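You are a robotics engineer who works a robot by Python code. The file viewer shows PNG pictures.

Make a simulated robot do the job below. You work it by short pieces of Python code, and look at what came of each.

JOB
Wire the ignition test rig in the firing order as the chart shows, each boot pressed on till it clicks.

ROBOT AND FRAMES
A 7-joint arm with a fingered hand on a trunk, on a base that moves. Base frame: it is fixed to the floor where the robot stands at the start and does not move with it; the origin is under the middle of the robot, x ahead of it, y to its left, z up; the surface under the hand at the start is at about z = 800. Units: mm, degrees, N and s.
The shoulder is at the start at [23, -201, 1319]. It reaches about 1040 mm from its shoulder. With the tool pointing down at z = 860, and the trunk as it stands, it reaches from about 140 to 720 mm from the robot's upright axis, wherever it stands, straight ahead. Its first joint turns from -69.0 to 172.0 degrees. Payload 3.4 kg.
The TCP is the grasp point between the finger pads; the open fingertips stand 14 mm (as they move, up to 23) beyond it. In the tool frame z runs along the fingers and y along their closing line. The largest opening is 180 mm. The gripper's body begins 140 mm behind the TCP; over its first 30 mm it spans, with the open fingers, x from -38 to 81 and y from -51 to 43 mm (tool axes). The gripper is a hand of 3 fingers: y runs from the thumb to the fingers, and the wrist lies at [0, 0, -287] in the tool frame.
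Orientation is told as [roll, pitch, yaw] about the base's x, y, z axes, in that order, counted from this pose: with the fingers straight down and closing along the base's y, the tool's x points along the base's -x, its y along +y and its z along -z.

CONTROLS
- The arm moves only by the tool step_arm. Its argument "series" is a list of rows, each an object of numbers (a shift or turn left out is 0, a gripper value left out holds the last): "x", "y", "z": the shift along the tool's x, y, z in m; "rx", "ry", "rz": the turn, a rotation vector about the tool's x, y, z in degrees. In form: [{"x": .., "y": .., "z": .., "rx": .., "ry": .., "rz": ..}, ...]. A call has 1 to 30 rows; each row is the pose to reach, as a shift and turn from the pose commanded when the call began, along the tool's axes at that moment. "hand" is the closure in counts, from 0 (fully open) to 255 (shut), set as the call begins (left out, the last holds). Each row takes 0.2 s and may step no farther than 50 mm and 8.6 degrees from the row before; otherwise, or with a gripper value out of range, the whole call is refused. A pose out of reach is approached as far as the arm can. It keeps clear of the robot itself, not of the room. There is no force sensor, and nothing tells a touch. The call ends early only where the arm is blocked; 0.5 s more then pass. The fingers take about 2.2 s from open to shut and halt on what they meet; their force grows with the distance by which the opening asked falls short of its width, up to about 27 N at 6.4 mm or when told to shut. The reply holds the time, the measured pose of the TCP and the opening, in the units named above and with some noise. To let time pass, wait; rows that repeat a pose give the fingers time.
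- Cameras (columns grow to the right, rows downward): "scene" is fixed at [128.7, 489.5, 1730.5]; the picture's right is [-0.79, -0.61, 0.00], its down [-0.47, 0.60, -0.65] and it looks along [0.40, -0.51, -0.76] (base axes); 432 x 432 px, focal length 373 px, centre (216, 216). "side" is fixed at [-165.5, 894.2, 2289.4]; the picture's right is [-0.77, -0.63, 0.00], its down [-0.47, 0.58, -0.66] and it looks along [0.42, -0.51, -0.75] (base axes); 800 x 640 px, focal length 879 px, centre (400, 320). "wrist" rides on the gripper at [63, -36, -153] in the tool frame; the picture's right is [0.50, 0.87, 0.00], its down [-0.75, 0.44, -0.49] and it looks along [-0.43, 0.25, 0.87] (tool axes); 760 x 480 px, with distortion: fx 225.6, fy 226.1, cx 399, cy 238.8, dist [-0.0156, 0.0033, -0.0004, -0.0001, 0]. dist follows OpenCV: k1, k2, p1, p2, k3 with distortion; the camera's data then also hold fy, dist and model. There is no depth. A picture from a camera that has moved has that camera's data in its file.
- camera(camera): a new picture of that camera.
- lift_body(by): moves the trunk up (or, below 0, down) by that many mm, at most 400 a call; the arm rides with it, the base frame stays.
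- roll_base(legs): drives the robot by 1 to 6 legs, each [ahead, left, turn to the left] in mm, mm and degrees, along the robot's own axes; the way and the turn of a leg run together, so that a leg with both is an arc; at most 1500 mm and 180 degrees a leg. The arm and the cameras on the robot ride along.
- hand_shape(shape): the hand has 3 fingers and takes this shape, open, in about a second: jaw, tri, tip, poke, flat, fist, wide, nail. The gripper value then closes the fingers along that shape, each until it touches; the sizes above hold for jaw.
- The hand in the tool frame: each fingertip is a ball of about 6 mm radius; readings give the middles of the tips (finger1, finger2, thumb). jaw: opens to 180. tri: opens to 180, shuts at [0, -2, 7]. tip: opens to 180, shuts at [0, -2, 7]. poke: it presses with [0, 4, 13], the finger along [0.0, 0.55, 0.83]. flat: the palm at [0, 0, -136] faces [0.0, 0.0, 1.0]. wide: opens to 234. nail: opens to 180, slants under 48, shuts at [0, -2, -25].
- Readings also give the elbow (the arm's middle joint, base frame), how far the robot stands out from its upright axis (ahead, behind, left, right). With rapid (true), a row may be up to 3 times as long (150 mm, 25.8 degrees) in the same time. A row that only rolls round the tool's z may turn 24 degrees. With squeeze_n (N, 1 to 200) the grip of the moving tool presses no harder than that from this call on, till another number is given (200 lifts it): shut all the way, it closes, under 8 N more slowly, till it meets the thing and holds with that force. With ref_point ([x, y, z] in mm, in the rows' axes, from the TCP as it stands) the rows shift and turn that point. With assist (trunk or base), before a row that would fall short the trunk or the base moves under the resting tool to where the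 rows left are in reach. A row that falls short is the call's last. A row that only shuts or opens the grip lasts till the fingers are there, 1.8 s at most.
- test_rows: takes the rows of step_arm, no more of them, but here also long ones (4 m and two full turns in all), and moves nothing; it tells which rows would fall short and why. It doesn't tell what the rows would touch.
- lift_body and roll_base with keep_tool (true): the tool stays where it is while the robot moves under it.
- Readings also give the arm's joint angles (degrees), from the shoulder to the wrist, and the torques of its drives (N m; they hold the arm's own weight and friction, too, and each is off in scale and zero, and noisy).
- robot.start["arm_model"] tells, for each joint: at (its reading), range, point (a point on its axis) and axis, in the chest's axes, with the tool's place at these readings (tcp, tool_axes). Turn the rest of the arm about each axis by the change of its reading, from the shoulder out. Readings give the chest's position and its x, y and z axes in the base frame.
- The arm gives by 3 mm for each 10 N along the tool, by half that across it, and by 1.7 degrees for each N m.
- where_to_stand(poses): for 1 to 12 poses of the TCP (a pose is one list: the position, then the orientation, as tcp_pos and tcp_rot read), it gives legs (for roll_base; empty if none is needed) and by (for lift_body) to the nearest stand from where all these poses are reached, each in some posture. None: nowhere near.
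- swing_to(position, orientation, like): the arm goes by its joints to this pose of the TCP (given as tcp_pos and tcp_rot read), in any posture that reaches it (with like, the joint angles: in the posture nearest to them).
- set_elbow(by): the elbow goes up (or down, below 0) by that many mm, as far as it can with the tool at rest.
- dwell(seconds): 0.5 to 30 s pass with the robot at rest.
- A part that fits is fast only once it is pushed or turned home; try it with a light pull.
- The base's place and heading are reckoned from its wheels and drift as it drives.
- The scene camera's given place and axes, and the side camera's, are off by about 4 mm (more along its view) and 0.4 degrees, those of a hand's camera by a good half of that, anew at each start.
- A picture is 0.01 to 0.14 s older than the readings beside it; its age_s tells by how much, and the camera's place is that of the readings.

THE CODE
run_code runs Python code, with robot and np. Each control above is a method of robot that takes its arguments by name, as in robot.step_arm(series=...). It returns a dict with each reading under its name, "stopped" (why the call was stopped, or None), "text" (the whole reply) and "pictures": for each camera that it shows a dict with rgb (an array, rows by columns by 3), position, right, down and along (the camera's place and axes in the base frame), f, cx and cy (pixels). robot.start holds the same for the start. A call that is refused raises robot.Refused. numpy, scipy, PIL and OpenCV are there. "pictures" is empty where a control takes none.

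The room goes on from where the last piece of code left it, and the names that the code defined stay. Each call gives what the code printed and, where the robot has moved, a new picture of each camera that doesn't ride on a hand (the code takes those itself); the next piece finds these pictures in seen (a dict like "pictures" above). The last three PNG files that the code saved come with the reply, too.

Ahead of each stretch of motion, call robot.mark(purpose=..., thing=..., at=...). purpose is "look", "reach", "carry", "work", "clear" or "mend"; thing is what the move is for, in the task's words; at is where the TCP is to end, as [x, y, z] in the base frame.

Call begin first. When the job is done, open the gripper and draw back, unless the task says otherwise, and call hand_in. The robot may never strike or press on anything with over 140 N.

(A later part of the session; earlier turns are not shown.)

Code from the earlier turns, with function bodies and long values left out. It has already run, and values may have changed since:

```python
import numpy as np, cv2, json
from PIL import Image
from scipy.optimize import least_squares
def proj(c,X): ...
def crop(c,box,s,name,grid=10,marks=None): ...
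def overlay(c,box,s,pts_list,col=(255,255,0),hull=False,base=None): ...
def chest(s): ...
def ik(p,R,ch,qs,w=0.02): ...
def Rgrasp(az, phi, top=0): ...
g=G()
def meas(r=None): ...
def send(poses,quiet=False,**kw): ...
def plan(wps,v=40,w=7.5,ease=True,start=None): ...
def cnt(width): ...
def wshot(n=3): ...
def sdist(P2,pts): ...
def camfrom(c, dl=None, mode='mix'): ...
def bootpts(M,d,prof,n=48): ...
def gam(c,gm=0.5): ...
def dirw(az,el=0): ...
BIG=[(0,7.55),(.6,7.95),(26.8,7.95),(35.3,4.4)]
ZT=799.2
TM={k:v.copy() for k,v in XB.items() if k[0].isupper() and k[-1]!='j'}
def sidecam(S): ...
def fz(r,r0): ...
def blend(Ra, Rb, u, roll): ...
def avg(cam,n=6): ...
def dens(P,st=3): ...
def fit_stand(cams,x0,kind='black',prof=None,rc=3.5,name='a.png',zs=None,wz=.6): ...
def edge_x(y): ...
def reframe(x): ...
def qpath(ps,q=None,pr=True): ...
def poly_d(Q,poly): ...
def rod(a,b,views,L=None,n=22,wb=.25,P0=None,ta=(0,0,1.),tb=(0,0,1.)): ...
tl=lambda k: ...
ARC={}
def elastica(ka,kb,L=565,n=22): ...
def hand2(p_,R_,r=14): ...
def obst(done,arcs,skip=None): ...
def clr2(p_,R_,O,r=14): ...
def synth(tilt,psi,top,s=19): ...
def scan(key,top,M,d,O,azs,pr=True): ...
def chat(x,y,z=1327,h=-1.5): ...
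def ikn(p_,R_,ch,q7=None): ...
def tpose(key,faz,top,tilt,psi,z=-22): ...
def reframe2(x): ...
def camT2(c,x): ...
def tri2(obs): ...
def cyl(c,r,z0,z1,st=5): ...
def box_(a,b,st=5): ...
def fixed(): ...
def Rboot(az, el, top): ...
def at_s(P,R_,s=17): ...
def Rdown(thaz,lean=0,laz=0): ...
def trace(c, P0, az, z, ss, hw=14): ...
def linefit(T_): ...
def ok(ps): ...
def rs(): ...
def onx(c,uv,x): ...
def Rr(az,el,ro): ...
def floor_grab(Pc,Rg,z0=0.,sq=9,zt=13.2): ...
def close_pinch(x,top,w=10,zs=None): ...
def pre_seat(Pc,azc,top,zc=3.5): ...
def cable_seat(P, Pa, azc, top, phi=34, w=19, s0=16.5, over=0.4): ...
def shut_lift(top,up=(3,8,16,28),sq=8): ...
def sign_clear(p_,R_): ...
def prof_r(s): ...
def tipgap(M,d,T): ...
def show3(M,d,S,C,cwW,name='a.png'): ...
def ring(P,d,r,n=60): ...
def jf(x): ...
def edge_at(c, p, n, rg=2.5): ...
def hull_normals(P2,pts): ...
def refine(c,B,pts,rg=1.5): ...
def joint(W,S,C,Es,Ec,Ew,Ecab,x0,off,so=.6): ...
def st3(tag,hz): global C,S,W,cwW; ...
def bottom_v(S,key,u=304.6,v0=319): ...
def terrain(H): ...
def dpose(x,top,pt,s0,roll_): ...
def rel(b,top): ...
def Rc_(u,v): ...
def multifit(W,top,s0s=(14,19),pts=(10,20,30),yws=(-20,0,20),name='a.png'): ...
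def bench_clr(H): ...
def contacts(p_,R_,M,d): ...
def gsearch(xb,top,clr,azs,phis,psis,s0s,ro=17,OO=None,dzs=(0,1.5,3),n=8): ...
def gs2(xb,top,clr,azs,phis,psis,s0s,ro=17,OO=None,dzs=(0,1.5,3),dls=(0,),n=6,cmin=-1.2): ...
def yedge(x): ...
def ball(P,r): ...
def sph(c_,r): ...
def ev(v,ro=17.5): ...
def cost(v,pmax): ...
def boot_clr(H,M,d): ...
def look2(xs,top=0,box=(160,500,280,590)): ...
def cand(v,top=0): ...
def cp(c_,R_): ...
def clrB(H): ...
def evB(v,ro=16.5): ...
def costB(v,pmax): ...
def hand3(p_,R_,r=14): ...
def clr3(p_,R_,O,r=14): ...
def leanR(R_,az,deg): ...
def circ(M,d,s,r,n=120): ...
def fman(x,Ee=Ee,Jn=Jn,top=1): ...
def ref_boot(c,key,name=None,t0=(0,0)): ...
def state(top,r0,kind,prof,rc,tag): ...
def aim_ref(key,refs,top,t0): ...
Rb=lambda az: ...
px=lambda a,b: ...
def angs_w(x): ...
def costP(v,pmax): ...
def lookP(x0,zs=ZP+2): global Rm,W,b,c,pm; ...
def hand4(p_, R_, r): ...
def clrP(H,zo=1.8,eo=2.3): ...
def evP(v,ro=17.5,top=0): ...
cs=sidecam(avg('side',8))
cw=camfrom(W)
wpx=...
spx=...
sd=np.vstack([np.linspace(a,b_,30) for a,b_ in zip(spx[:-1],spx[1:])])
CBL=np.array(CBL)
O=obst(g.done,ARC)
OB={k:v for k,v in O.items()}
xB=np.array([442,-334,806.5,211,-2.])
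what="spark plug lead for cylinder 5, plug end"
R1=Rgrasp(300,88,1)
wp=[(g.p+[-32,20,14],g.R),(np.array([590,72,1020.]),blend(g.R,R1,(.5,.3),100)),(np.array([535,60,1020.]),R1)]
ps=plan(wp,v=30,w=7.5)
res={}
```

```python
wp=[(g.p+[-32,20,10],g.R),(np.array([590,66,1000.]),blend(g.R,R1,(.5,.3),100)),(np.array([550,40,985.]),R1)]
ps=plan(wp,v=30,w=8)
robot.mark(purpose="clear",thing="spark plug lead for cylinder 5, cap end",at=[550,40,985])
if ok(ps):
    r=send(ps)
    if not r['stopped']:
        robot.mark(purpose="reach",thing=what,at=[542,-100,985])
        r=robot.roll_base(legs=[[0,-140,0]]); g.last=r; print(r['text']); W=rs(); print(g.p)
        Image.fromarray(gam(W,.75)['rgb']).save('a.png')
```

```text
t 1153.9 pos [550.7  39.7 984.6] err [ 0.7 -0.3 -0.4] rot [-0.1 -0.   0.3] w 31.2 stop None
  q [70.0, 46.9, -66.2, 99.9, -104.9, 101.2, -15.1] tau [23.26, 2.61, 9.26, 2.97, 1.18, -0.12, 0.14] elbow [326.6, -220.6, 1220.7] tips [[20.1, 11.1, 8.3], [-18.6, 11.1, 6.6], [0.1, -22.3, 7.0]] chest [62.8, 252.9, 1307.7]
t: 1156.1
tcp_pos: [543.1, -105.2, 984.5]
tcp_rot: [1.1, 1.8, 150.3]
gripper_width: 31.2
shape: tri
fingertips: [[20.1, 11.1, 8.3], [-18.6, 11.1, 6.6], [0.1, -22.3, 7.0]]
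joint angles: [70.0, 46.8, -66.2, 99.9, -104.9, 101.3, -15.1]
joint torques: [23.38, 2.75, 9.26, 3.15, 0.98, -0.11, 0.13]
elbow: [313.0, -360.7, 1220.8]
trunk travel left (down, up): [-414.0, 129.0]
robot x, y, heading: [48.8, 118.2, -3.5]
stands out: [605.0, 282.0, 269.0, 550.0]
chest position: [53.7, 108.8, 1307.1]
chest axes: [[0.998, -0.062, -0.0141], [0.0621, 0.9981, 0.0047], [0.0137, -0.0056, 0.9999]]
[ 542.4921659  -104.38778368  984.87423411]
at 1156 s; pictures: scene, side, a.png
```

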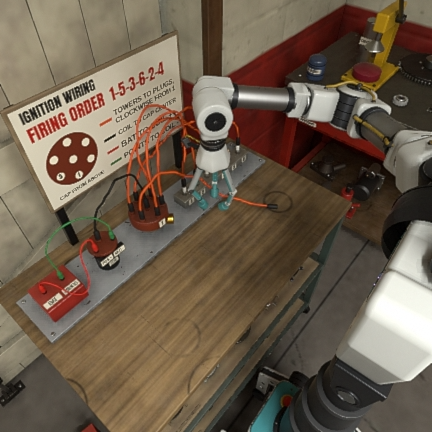

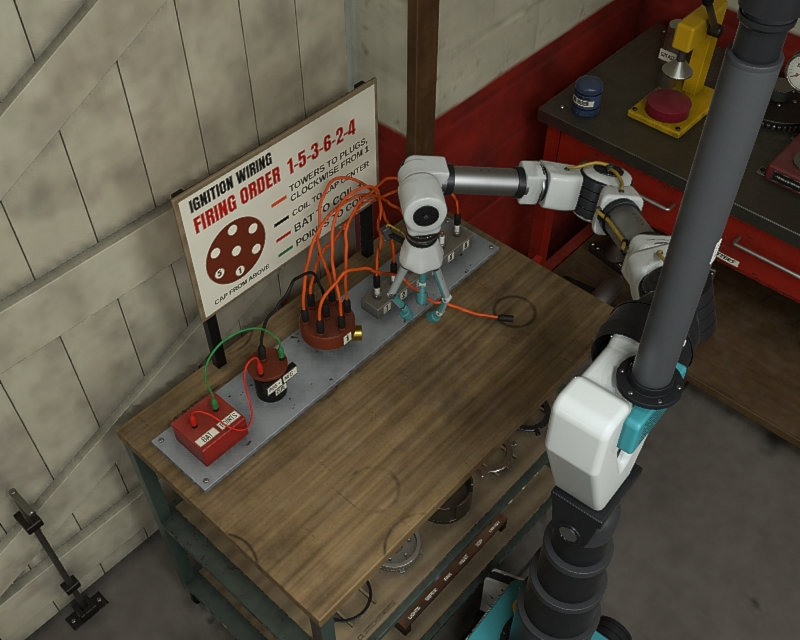

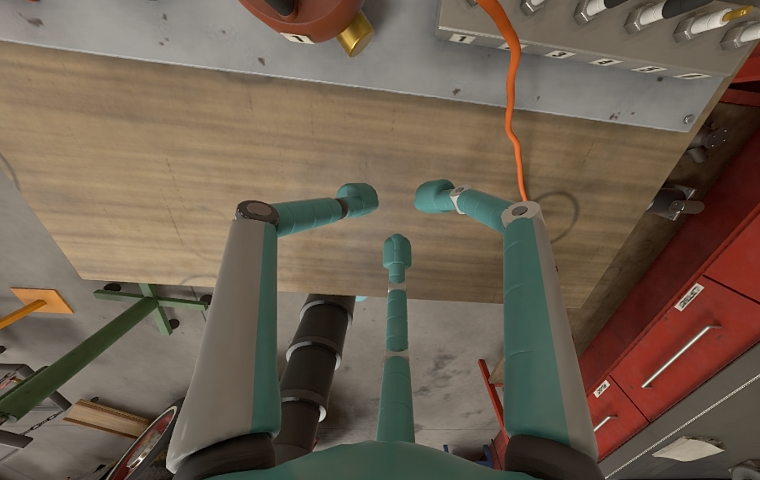

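```python
g.top=1; top=1
Rg=Rgrasp(219,48,1); pg=np.r_[xB[:2]-dirw(211)[:2]*48,ZT+20]; ph=pg-Rg[:,2]*28+[0,0,16]
wp=[(np.array([515,-215,930.]),blend(g.R,Rg,(.55,.65),80)),(ph,Rg)]
ps=plan(wp,v=34,w=8); print(len(ps),ok(ps)); qpath(ps)
res={}
for a,b in ps:
    for cl in clr3(a,b,O,r=22):
        if cl[1] not in res or cl[0]<res[cl[1]][0]: res[cl[1]]=cl
print(sorted(res.values())[:5])
```

```text
14 True
[[  70   47  -66   99 -105  102  -13    0]
 [  70   46  -68   96 -107  107   -2    0]
 [  70   46  -69   92 -109  110    9    0]
 [  68   46  -70   87 -110  113   18    0]
 [  70   45  -76   81 -110  113   27    0]
 [  71   42  -83   72 -111  113   35    0]
 [  70   39  -86   63 -113  113   39    0]] [  69   39  -87   61 -114  113   40    0]
[(-5.5, 'aD', 'p', 1115), (6.7, 'aE', 'p', 1067), (23.5, 'aB', 't', 818), (28.0, 'aF', 'p', 1100), (34.6, 'aA', 'p', 1057)]
at 1156 s; pictures: scene, side
```

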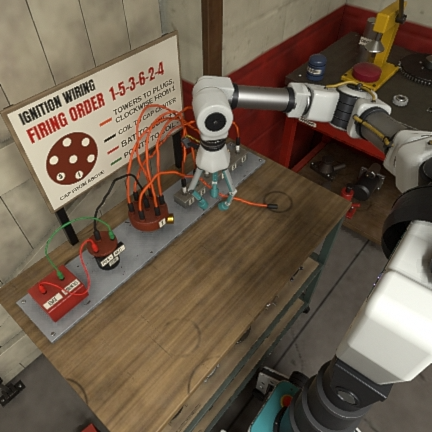

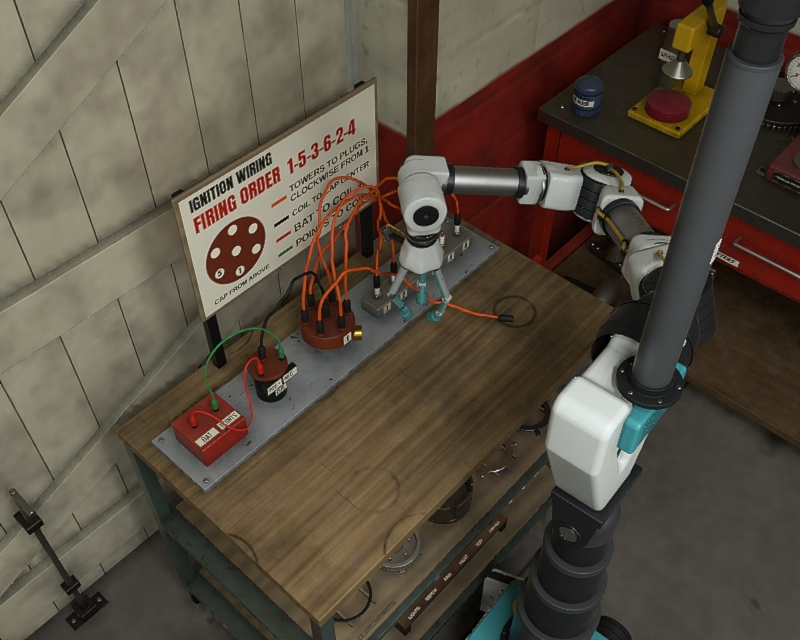

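```python
print(ARC['D'].round())
Rg=Rgrasp(221,49,1); pg=np.r_[xB[:2]-dirw(211)[:2]*46,ZT+20]; ph=pg-Rg[:,2]*8+[0,0,26]
wp=[(np.array([505,-215,925.]),blend(g.R,Rg,(.5,.65),80)),(ph,Rg)]
ps=plan(wp,v=34,w=8); print(len(ps),ok(ps)); qpath(ps)
res={}
for a,b in ps:
    for cl in clr3(a,b,O,r=22):
        if cl[1] not in res or cl[0]<res[cl[1]][0]: res[cl[1]]=cl
print(sorted(res.values())[:5])
cs=sidecam(avg('side',6)); crop(gam(cs,.8),(280,160,540,360),5,'a.png',marks=proj(cs,np.vstack([dens(ARC['D'],25),dens(ARC['B'],25)])))
```

```text
[[ 704.  -63.  943.]
 [ 704.  -68.  967.]
 [ 704.  -75.  992.]
 [ 704.  -84. 1015.]
 [ 705.  -94. 1038.]
 [ 706. -106. 1060.]
 [ 707. -120. 1081.]
 [ 704. -139. 1097.]
 [ 697. -159. 1110.]
 [ 692. -182. 1119.]
 [ 685. -206. 1124.]
 [ 684. -231. 1127.]
 [ 685. -256. 1127.]
 [ 686. -280. 1119.]
 [ 685. -300. 1103.]
 [ 684. -315. 1083.]
 [ 684. -327. 1061.]
 [ 684. -335. 1037.]
 [ 686. -341. 1013.]
 [ 688. -345.  988.]
 [ 690. -347.  963.]
 [ 693. -347.  937.]
 [ 695. -347.  912.]]
14 True
[[  70   47  -66   99 -105  102  -13    0]
 [  69   47  -67   98 -107  106   -1    0]
 [  68   48  -68   95 -108  109   10    0]
 [  67   48  -69   91 -110  111   19    0]
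 [  66   47  -71   85 -112  113   27    0]
 [  68   45  -79   77 -114  113   35    0]
 [  67   42  -83   68 -116  113   39    0]] [  67   42  -83   66 -116  113   39    0]
[(13.2, 'aD', 'p', 1119), (23.0, 'aB', 't', 811), (25.7, 'aE', 'p', 1063), (42.1, 'aF', 'p', 1089), (47.1, 'aA', 'p', 1049)]
at 1156 s; pictures: scene, side, a.png
```

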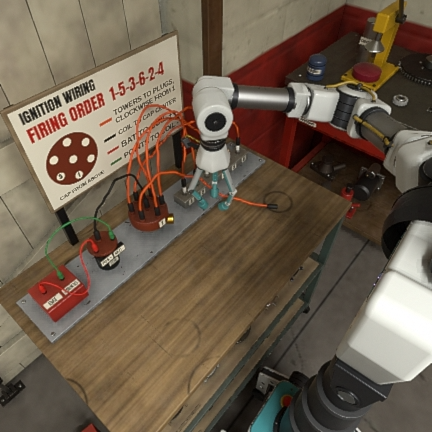

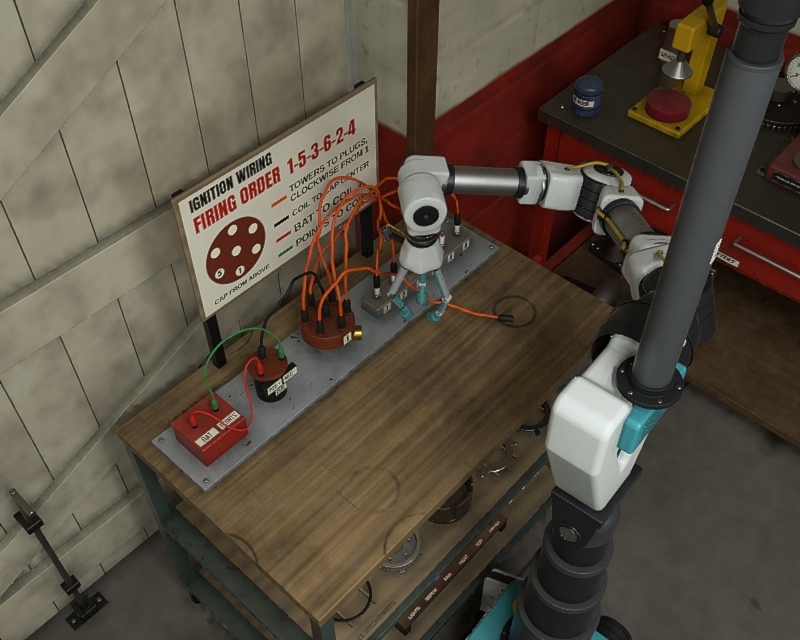

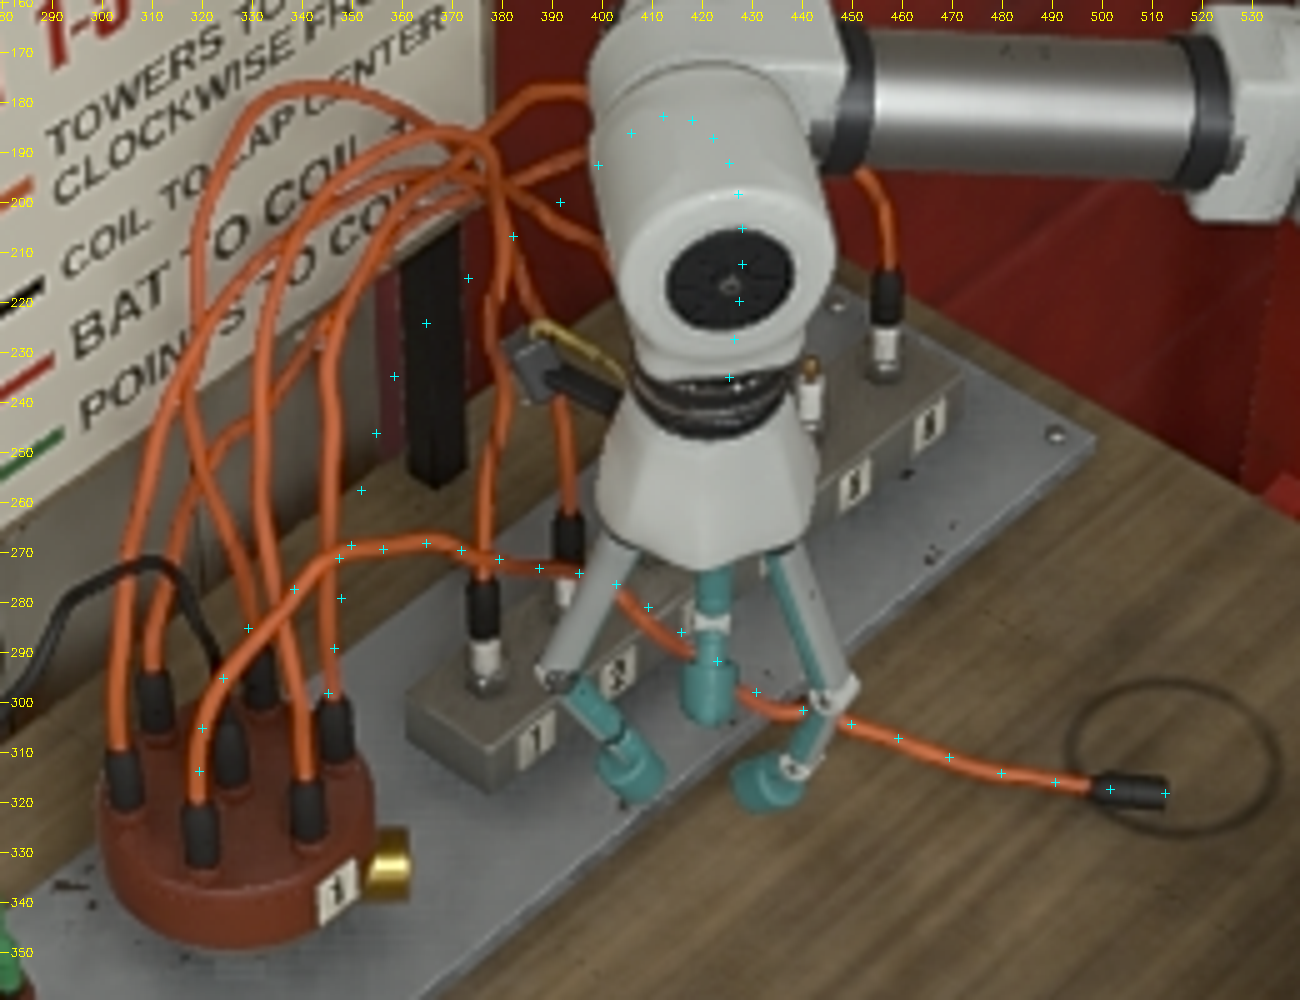

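```python
robot.mark(purpose="reach",thing=what,at=list(ph.round()))
if ok(ps): r=send(ps,hand=cnt(26)); r0=r
W=wshot(4); g.Wh=W; cw=camfrom(W); Image.fromarray(gam(W,.75)['rgb']).save('b.png')
x=fit_stand([cw],xB,name='a.png'); print((W['tp']-W['cp']).round(1))
```

```text
t 1159.4 pos [ 485.  -305.9  851.4] err [-0.4  1.   0.2] rot [-0.3  0.1 -0.2] w 26.0 stop None
  q [74.5, 41.6, -97.7, 66.8, -106.6, 107.8, 43.1] tau [25.21, 2.92, 8.03, 2.01, 0.76, 0.12, 0.06] elbow [339.6, -333.9, 1216.0] tips [[15.2, 9.0, 7.5], [-17.0, 10.0, 6.6], [0.1, -18.9, 7.2]] chest [55.2, 109.2, 1306.9]
mouth [ 444.9 -337.3  807.1] az,el [219.8  -5.8] tail [ 471.9 -314.8  810.7] [20]
[-0.4  1.   0.2]
at 1159 s; pictures: scene, side, b.png, a.png
```

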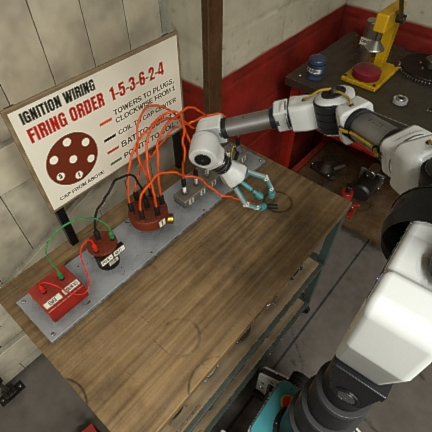

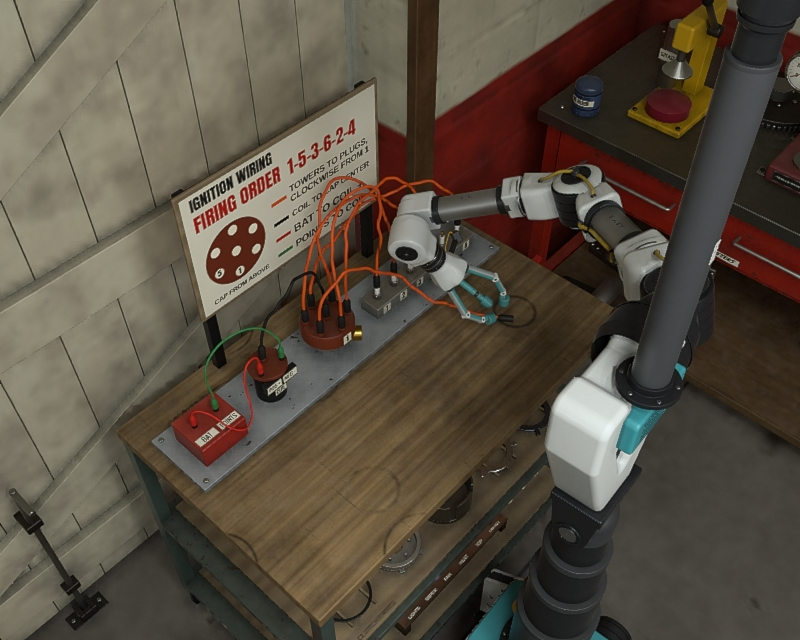

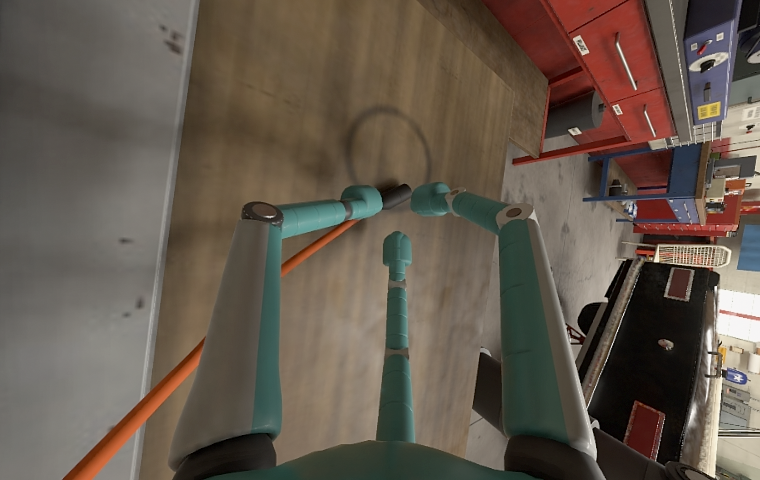

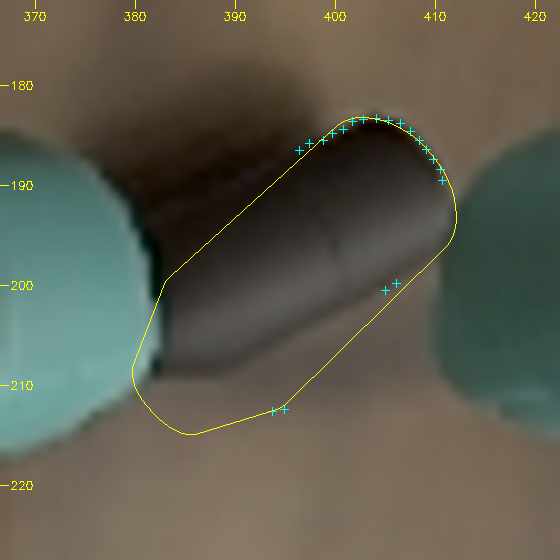

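```python
crop(gam(W,.65),(270,165,430,290),8,'a.png',grid=10,marks=proj(cw,dens(ARC['B'][:4],10)))
cs=sidecam(avg('side',8)); pm,Rm=meas(); tp=pm+np.array(g.last['fingertips'])@Rm.T
crop(gam(cs,.7),(440,280,525,335),14,'b.png',grid=10,marks=proj(cs,tp))
print(BIG)
```

```text
[(0, 7.55), (0.6, 7.95), (26.8, 7.95), (35.3, 4.4)]
at 1159 s; pictures: a.png, b.png
```

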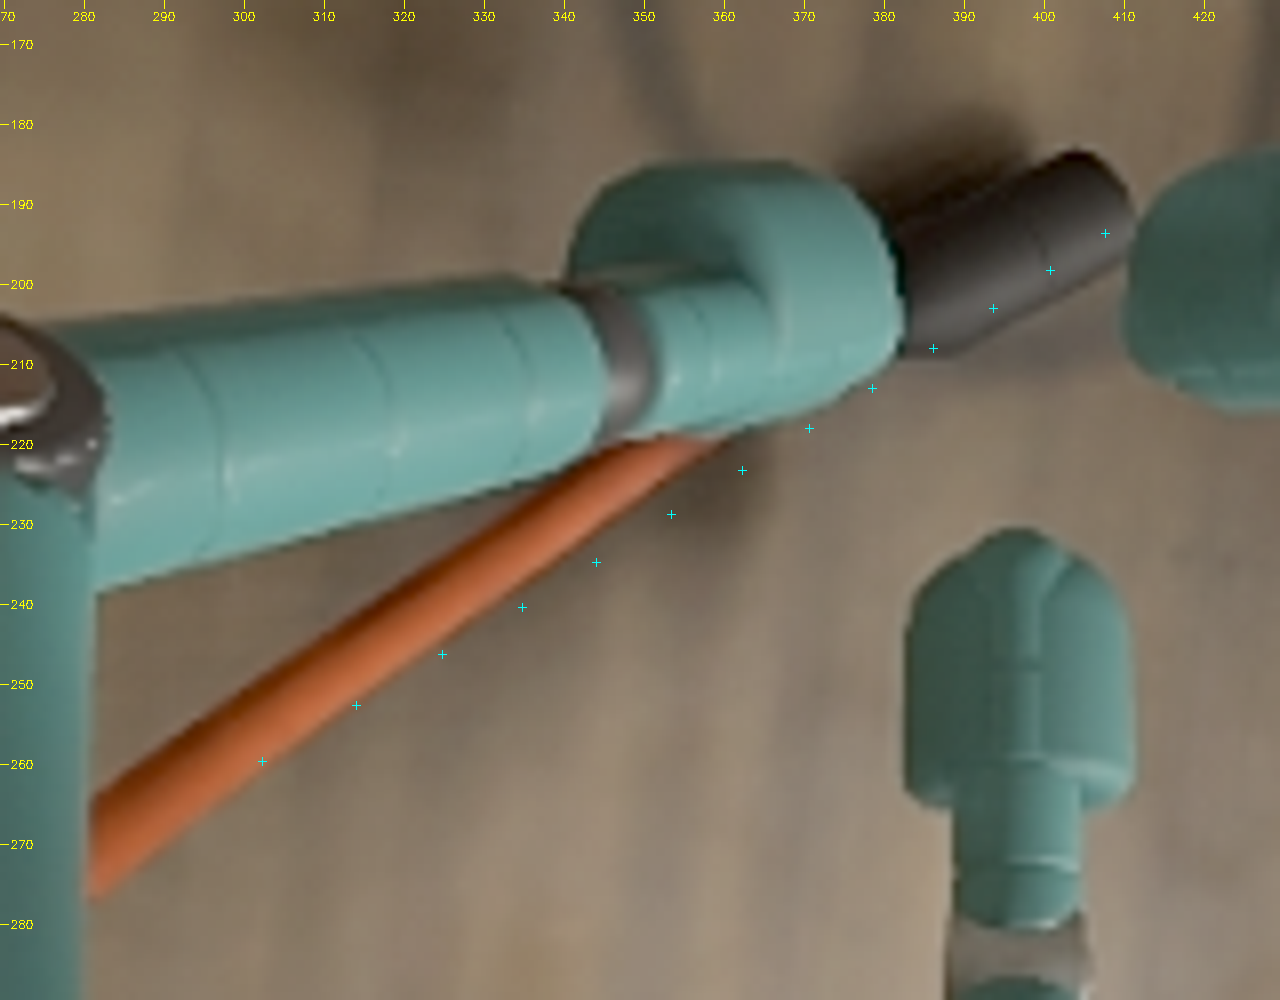

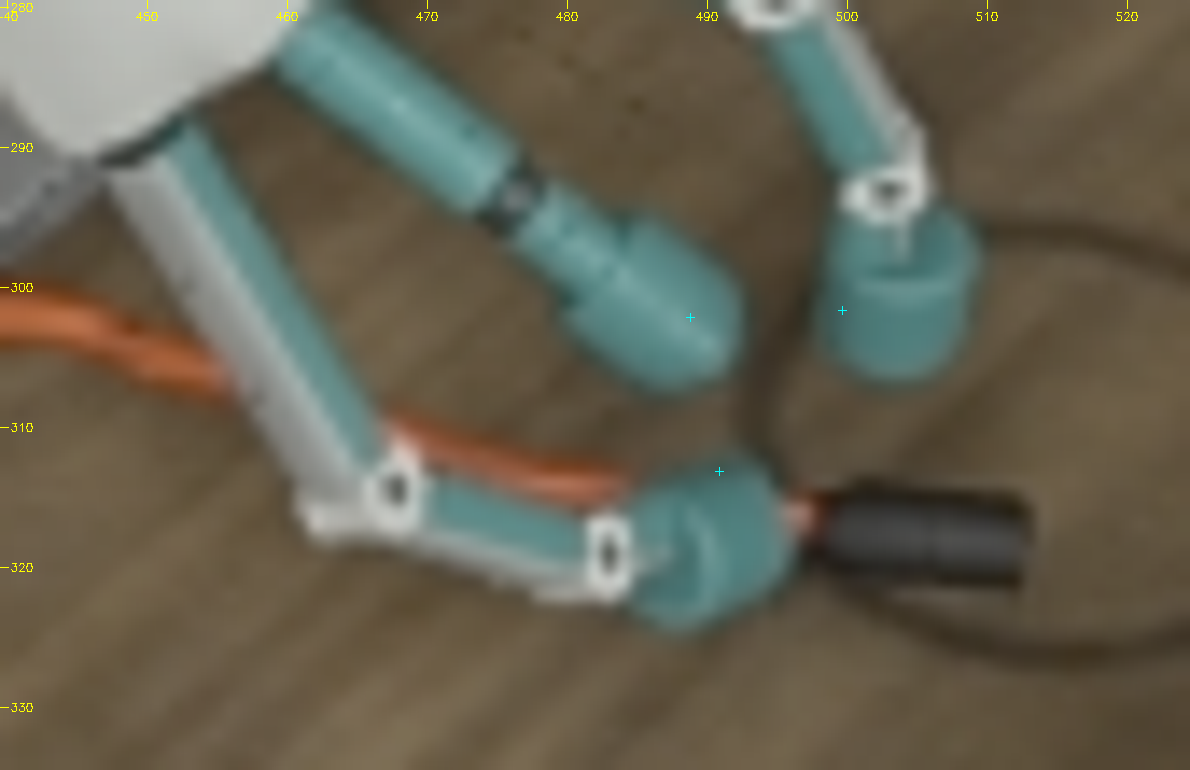

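```python
E_=np.array([(389,208.8),(395,205.6),(400,202.7),(405,199.8),(409,197.3),(396,186.3),(400,184.4),(404,183.2),(407,184.4),(409.5,187.3),(411,190.5),(383.5,209)])
cpx=np.array([(352,220.3),(340,227.5),(320,241.5),(300,256.5),(282,270)])
cs0=sidecam(seen['side'] if False else g.Sprev) if hasattr(g,'Sprev') else None
# side-view boot outline (from the unoccluded earlier picture): axis end points
sa,sb=np.array((513.2,318.5)),np.array((497.3,316.8))
def f(v):
    M=np.r_[v[:2],ZT+1+7.95*np.cos(np.radians(v[3]))]; d=dirw(v[2],v[3]); r=sdist(proj(cw,bootpts(M,d,BIG,32)),E_)
    a,b=proj(cs,M),proj(cs,M-d*35.3); u=(b-a)/np.linalg.norm(b-a); u0=(sb-sa)/np.linalg.norm(sb-sa)
    return np.r_[r/.3,np.degrees(np.cross(u,u0))/2.,min(0,-v[3])/.3]
s=least_squares(f,[445,-337,208,-3]); v=s.x; print(v.round(1),s.fun.round(1))
xB=np.r_[v[:2],ZT+1+7.95,v[2],v[3]]; M,d=xB[:3],dirw(v[2],v[3])
sh_=np.array((505.3,317.8))-proj(cs,M-d*17.6); print('side shift',sh_.round(2)); cs2=dict(cs); cs2['cx']+=sh_[0]; cs2['cy']+=sh_[1]
CB2=[]
for p in cpx:
    res=[tri2([(cw,p),(cs2,s_)]) for s_ in sd]; i=int(np.argmin([r[1] if r[0][2]>795 else 99 for r in res])); P=res[i][0]; CB2.append(P); print(P.round(1),'h',(P[2]-ZT-1).round(1),'s',((M-P)@d).round(1),'side',((P-M)@dirw(v[2]-90)).round(1),'width px',(7*225.6/np.linalg.norm(P-cw['position'])).round(1))
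box=(335,170,425,240); Image.fromarray(overlay(cw,box,10,[bootpts(M,d,BIG)],hull=True,base=crop(gam(cw,.65),box,10,None,marks=np.vstack([E_,proj(cw,[M-d*s_ for s_ in (35,45,55,65,75)])])))).save('a.png')
```

```text
[ 445.8 -336.6  208.2   -2.6] [ 1.   0.9  1.1  1.4  2.   0.3  0.7  0.6  0.1  0.2 -0.2  1.3 -0.6  0. ]
side shift [1.28 2.5 ]
[ 503.4 -305.2  813. ] h 12.8 s 65.8 side 0.5 width px 8.2
[ 514.  -299.1  814.2] h 14.0 s 78.1 side 0.8 width px 8.4
[ 531.6 -288.7  821.4] h 21.2 s 98.8 side 1.7 width px 9.0
[ 546.7 -279.5  828.8] h 28.6 s 116.8 side 2.6 width px 9.5
[ 558.4 -272.4  834.9] h 34.7 s 130.7 side 3.4 width px 9.9
at 1159 s; pictures: a.png
```

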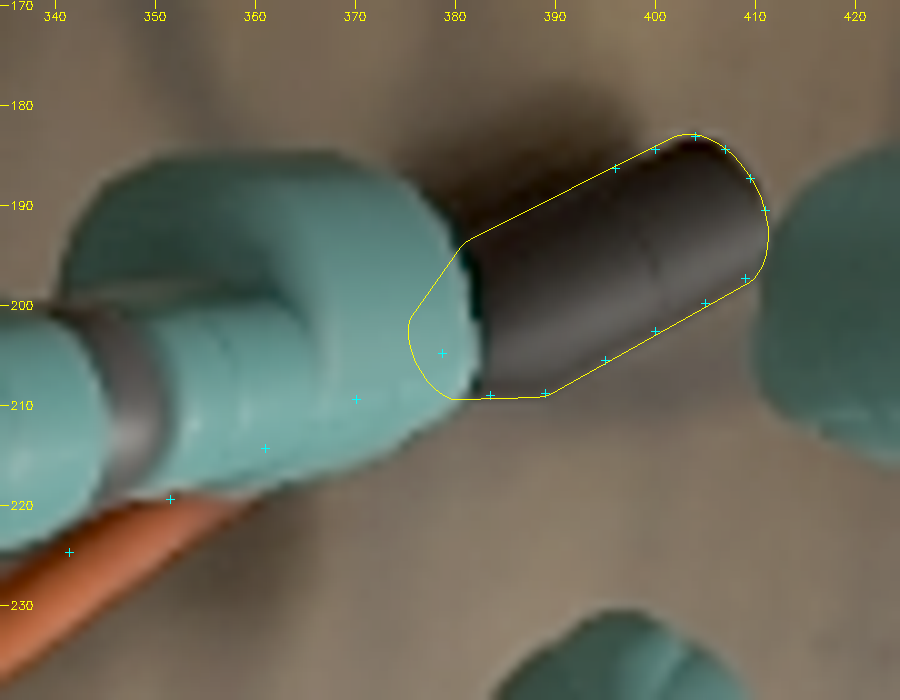

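```python
Rg=Rgrasp(215,50,1); Pc=M-d*54+dirw(xB[3]-90)*.2
pg=np.r_[Pc[:2]-dirw(215)[:2]*.3,ZT+19.4]; print(pg, clr3(pg,Rg,{k:v for k,v in O.items() if k not in('aB','aD')})[:2])
ps=plan([(pg+[0,0,12],Rg),(pg,Rg)],v=9,w=4); robot.mark(purpose="reach",thing=what,at=list(pg.round()))
if ok(ps): r=send(ps,hand=cnt(24))
print('F',fz(g.last,r0).round(1))
W=wshot(4); cw=camfrom(W,mode='meas'); pm,Rm=meas(); tp=pm+np.array(g.last['fingertips'])@Rm.T; print('tip z',(tp[:,2]-ZT).round(1)); angs_w(xB)
box=(320,160,460,280); Image.fromarray(overlay(cw,box,8,[bootpts(M,d,BIG)],hull=True,base=crop(gam(cw,.65),box,8,None,marks=proj(cw,[M-d*s_ for s_ in (35,45,55)]+CB2)))).save('a.png')
cs=sidecam(avg('side',8)); cs2=dict(cs); cs2['cx']+=sh_[0]; cs2['cy']+=sh_[1]; crop(gam(cs2,.7),(450,290,525,335),14,'b.png',grid=10,marks=proj(cs2,tp))
```

```text
[ 493.46909166 -310.78045322  818.6       ] [(10.6, 'aE', 'p', 1035), (17.4, 'aA', 'p', 1022)]
t 1160.8 pos [ 492.3 -309.7  818.8] err [-1.2  1.1  0.2] rot [ 0.3  0.  -0.3] w 24.1 stop None
  q [71.5, 39.0, -96.4, 57.7, -105.3, 104.7, 42.8] tau [24.33, 4.4, 7.23, 2.04, 0.88, -0.02, 0.1] elbow [345.4, -318.9, 1199.9] tips [[15.2, 9.0, 7.5], [-16.1, 9.2, 7.5], [0.0, -17.5, 7.2]] chest [55.1, 109.3, 1307.0]
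F [1.1 0.4 2.1]
tip z [25.2  7.9  8.4]
s [36.2 54.1 57.4] right [ -0.2  18.  -13. ] up [14.6 -3.5 -3.2] ang [ 91. 349. 194.] dist [14.6 18.3 13.4]
at 1161 s; pictures: scene, side, a.png, b.png
```

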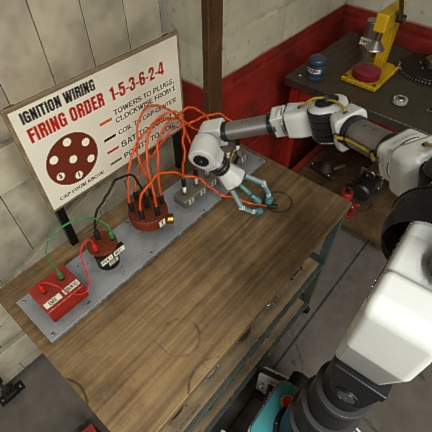

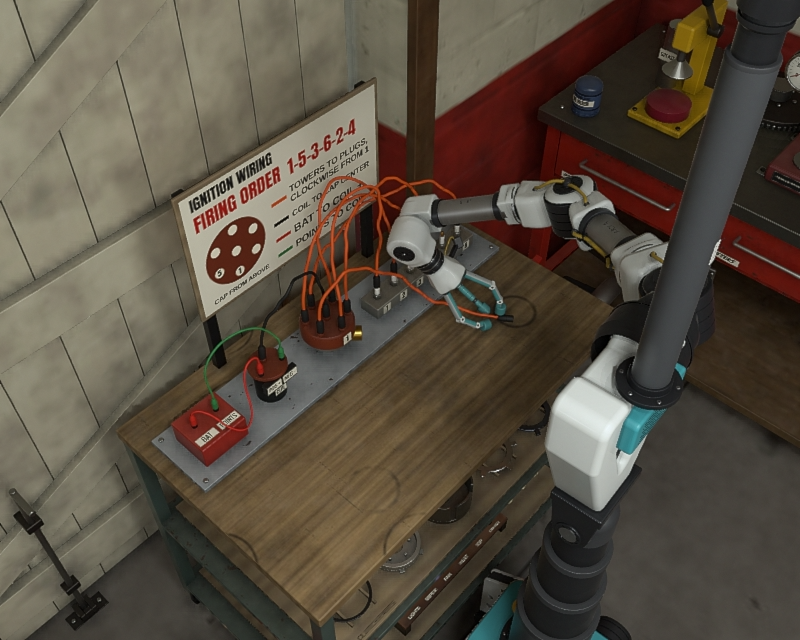

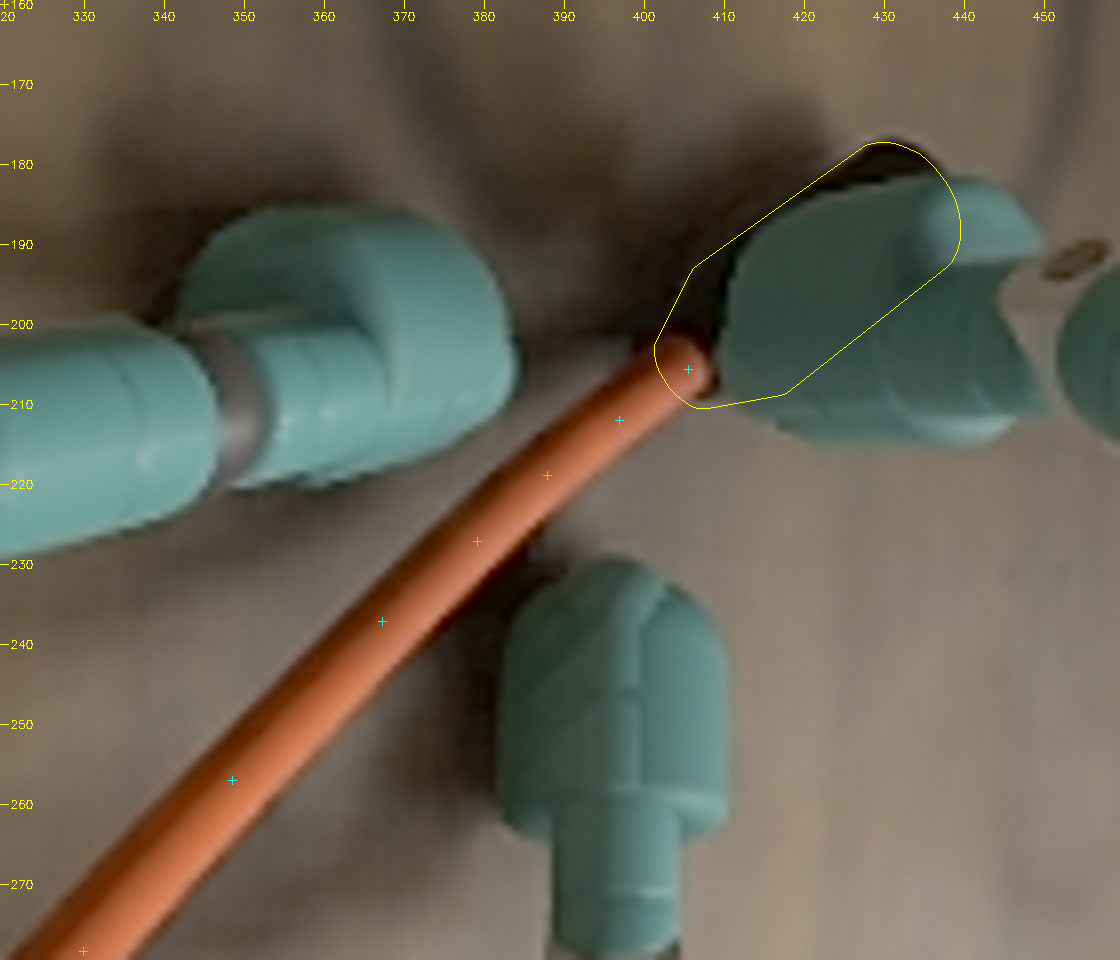

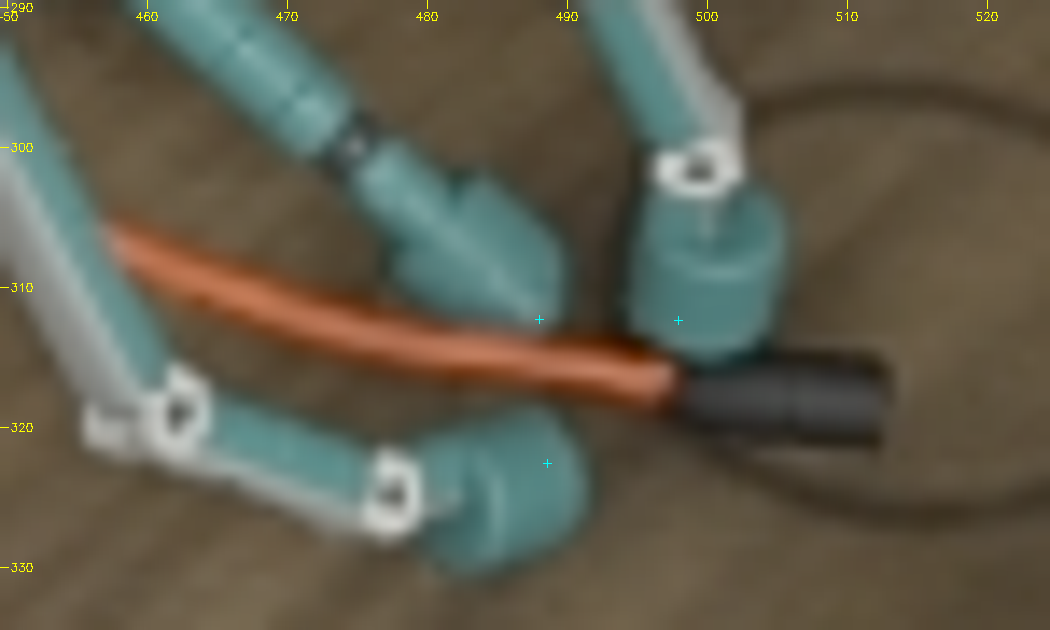

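```python
p1=g.p+dirw(298)*1.3+dirw(208)*1.0+[0,0,-2.2]
robot.mark(purpose="reach",thing=what,at=list(p1.round()))
send([(p1,Rg),(p1,Rg)],hand=cnt(18.5),quiet=True); print('F',fz(g.last,r0).round(1),g.last['gripper_width'],(meas()[0]-g.p).round(1)); angs_w(xB)
send([(p1,Rg),(p1,Rg),(p1,Rg)],hand=cnt(10),squeeze_n=4,quiet=True); print('F',fz(g.last,r0).round(1),g.last['gripper_width'],g.last['fingertips']); angs_w(xB)
W=wshot(4); cw=camfrom(W,mode='meas'); pm,Rm=meas(); tp=pm+np.array(g.last['fingertips'])@Rm.T; print('tip z',(tp[:,2]-ZT).round(1))
box=(320,160,460,280); Image.fromarray(overlay(cw,box,8,[bootpts(M,d,BIG)],hull=True,base=crop(gam(cw,.65),box,8,None,marks=proj(cw,[M-d*s_ for s_ in (35,45,55)]+CB2)))).save('a.png')
cs=sidecam(avg('side',8)); cs2=dict(cs); cs2['cx']+=sh_[0]; cs2['cy']+=sh_[1]; crop(gam(cs2,.7),(450,290,525,335),14,'b.png',grid=10,marks=proj(cs2,tp))
```

```text
F [-0.6  1.   2.2] 19.4 [-1.6  1.2  0.6]
s [36.6 52.4 54. ] right [ -1.3  13.5 -11.2] up [12.7 -4.2 -3.8] ang [ 96. 343. 199.] dist [12.7 14.1 11.9]
F [ 0.2  0.5 -0.2] 11.5 [[6.8, 4.1, 6.1], [-8.2, 5.4, 6.2], [-0.1, -10.6, 5.3]]
s [43.5 51.5 54.8] right [-1.3  8.4 -9.3] up [ 6.9 -1.5 -1.6] ang [101. 350. 190.] dist [7.  8.5 9.4]
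tip z [17.8  9.9  9.8]
at 1164 s; pictures: scene, side, a.png, b.png
```

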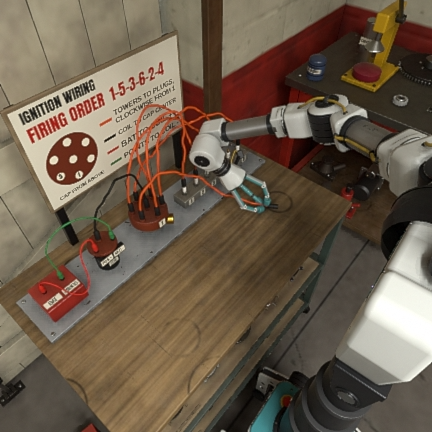

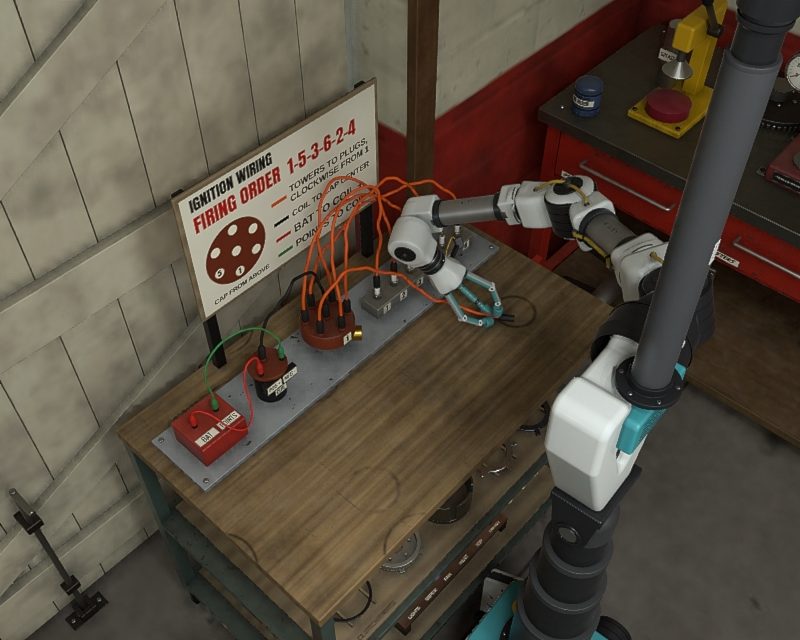

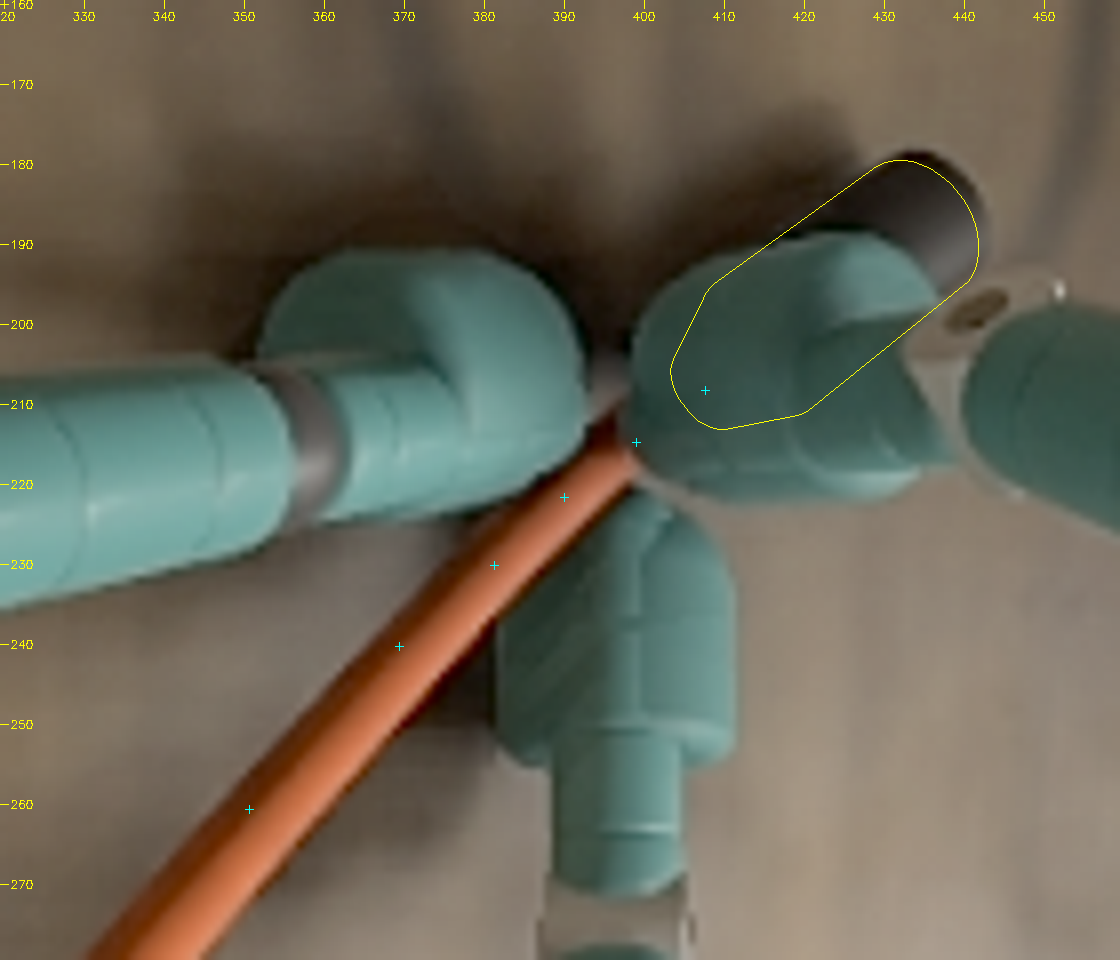

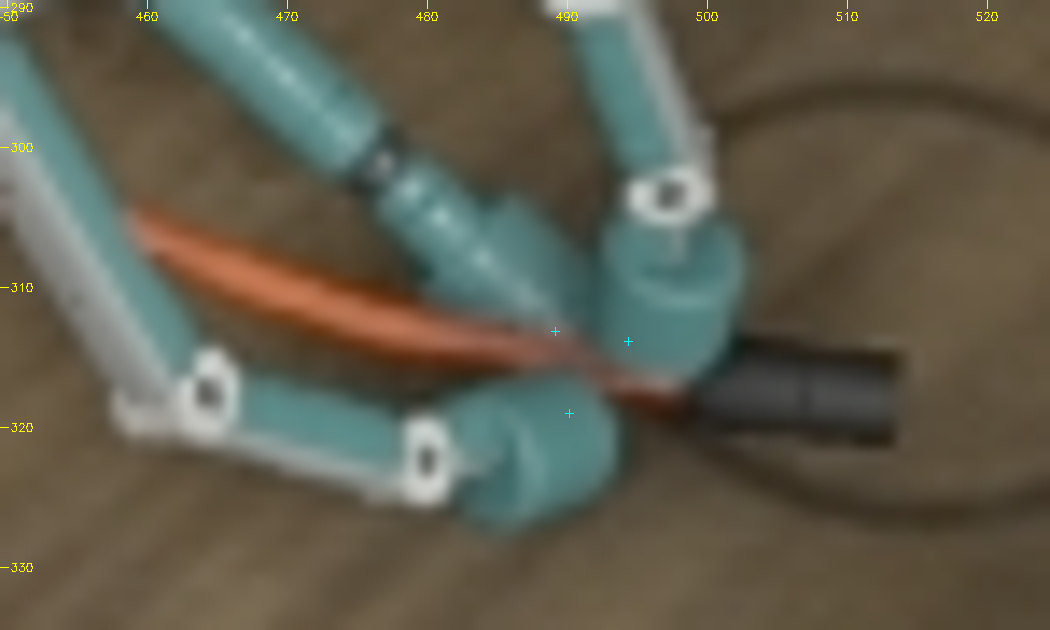

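```python
robot.mark(purpose="carry",thing=what,at=list((p1+[0,0,34]).round()))
send([(p1+[0,0,z],Rg) for z in (2,7,15,25,32,34)],quiet=False)
W=wshot(4); cw=camfrom(W,mode='meas'); pm,Rm=meas(); tp=pm+np.array(g.last['fingertips'])@Rm.T
box=(320,150,470,280); crop(gam(cw,.65),box,8,'a.png',marks=proj(cw,tp))
cs=sidecam(avg('side',8)); cs2=dict(cs); cs2['cx']+=sh_[0]; cs2['cy']+=sh_[1]; crop(gam(cs2,.7),(450,280,525,335),14,'b.png',grid=10,marks=proj(cs2,tp))
```

```text
t 1165.3 pos [ 493.2 -313.8  850.1] err [ 0.  -1.4 -0.3] rot [ 0.1 -0.  -0.2] w 7.9 stop None
  q [74.0, 41.4, -95.9, 61.5, -104.7, 107.4, 43.4] tau [26.4, 2.79, 8.06, 1.78, 0.9, 0.24, 0.05] elbow [342.1, -334.0, 1215.0] tips [[7.2, 3.9, 6.9], [-7.4, 4.2, 6.7], [0.7, -10.0, 7.5]] chest [55.3, 109.1, 1306.9]
at 1166 s; pictures: scene, side, a.png, b.png
```

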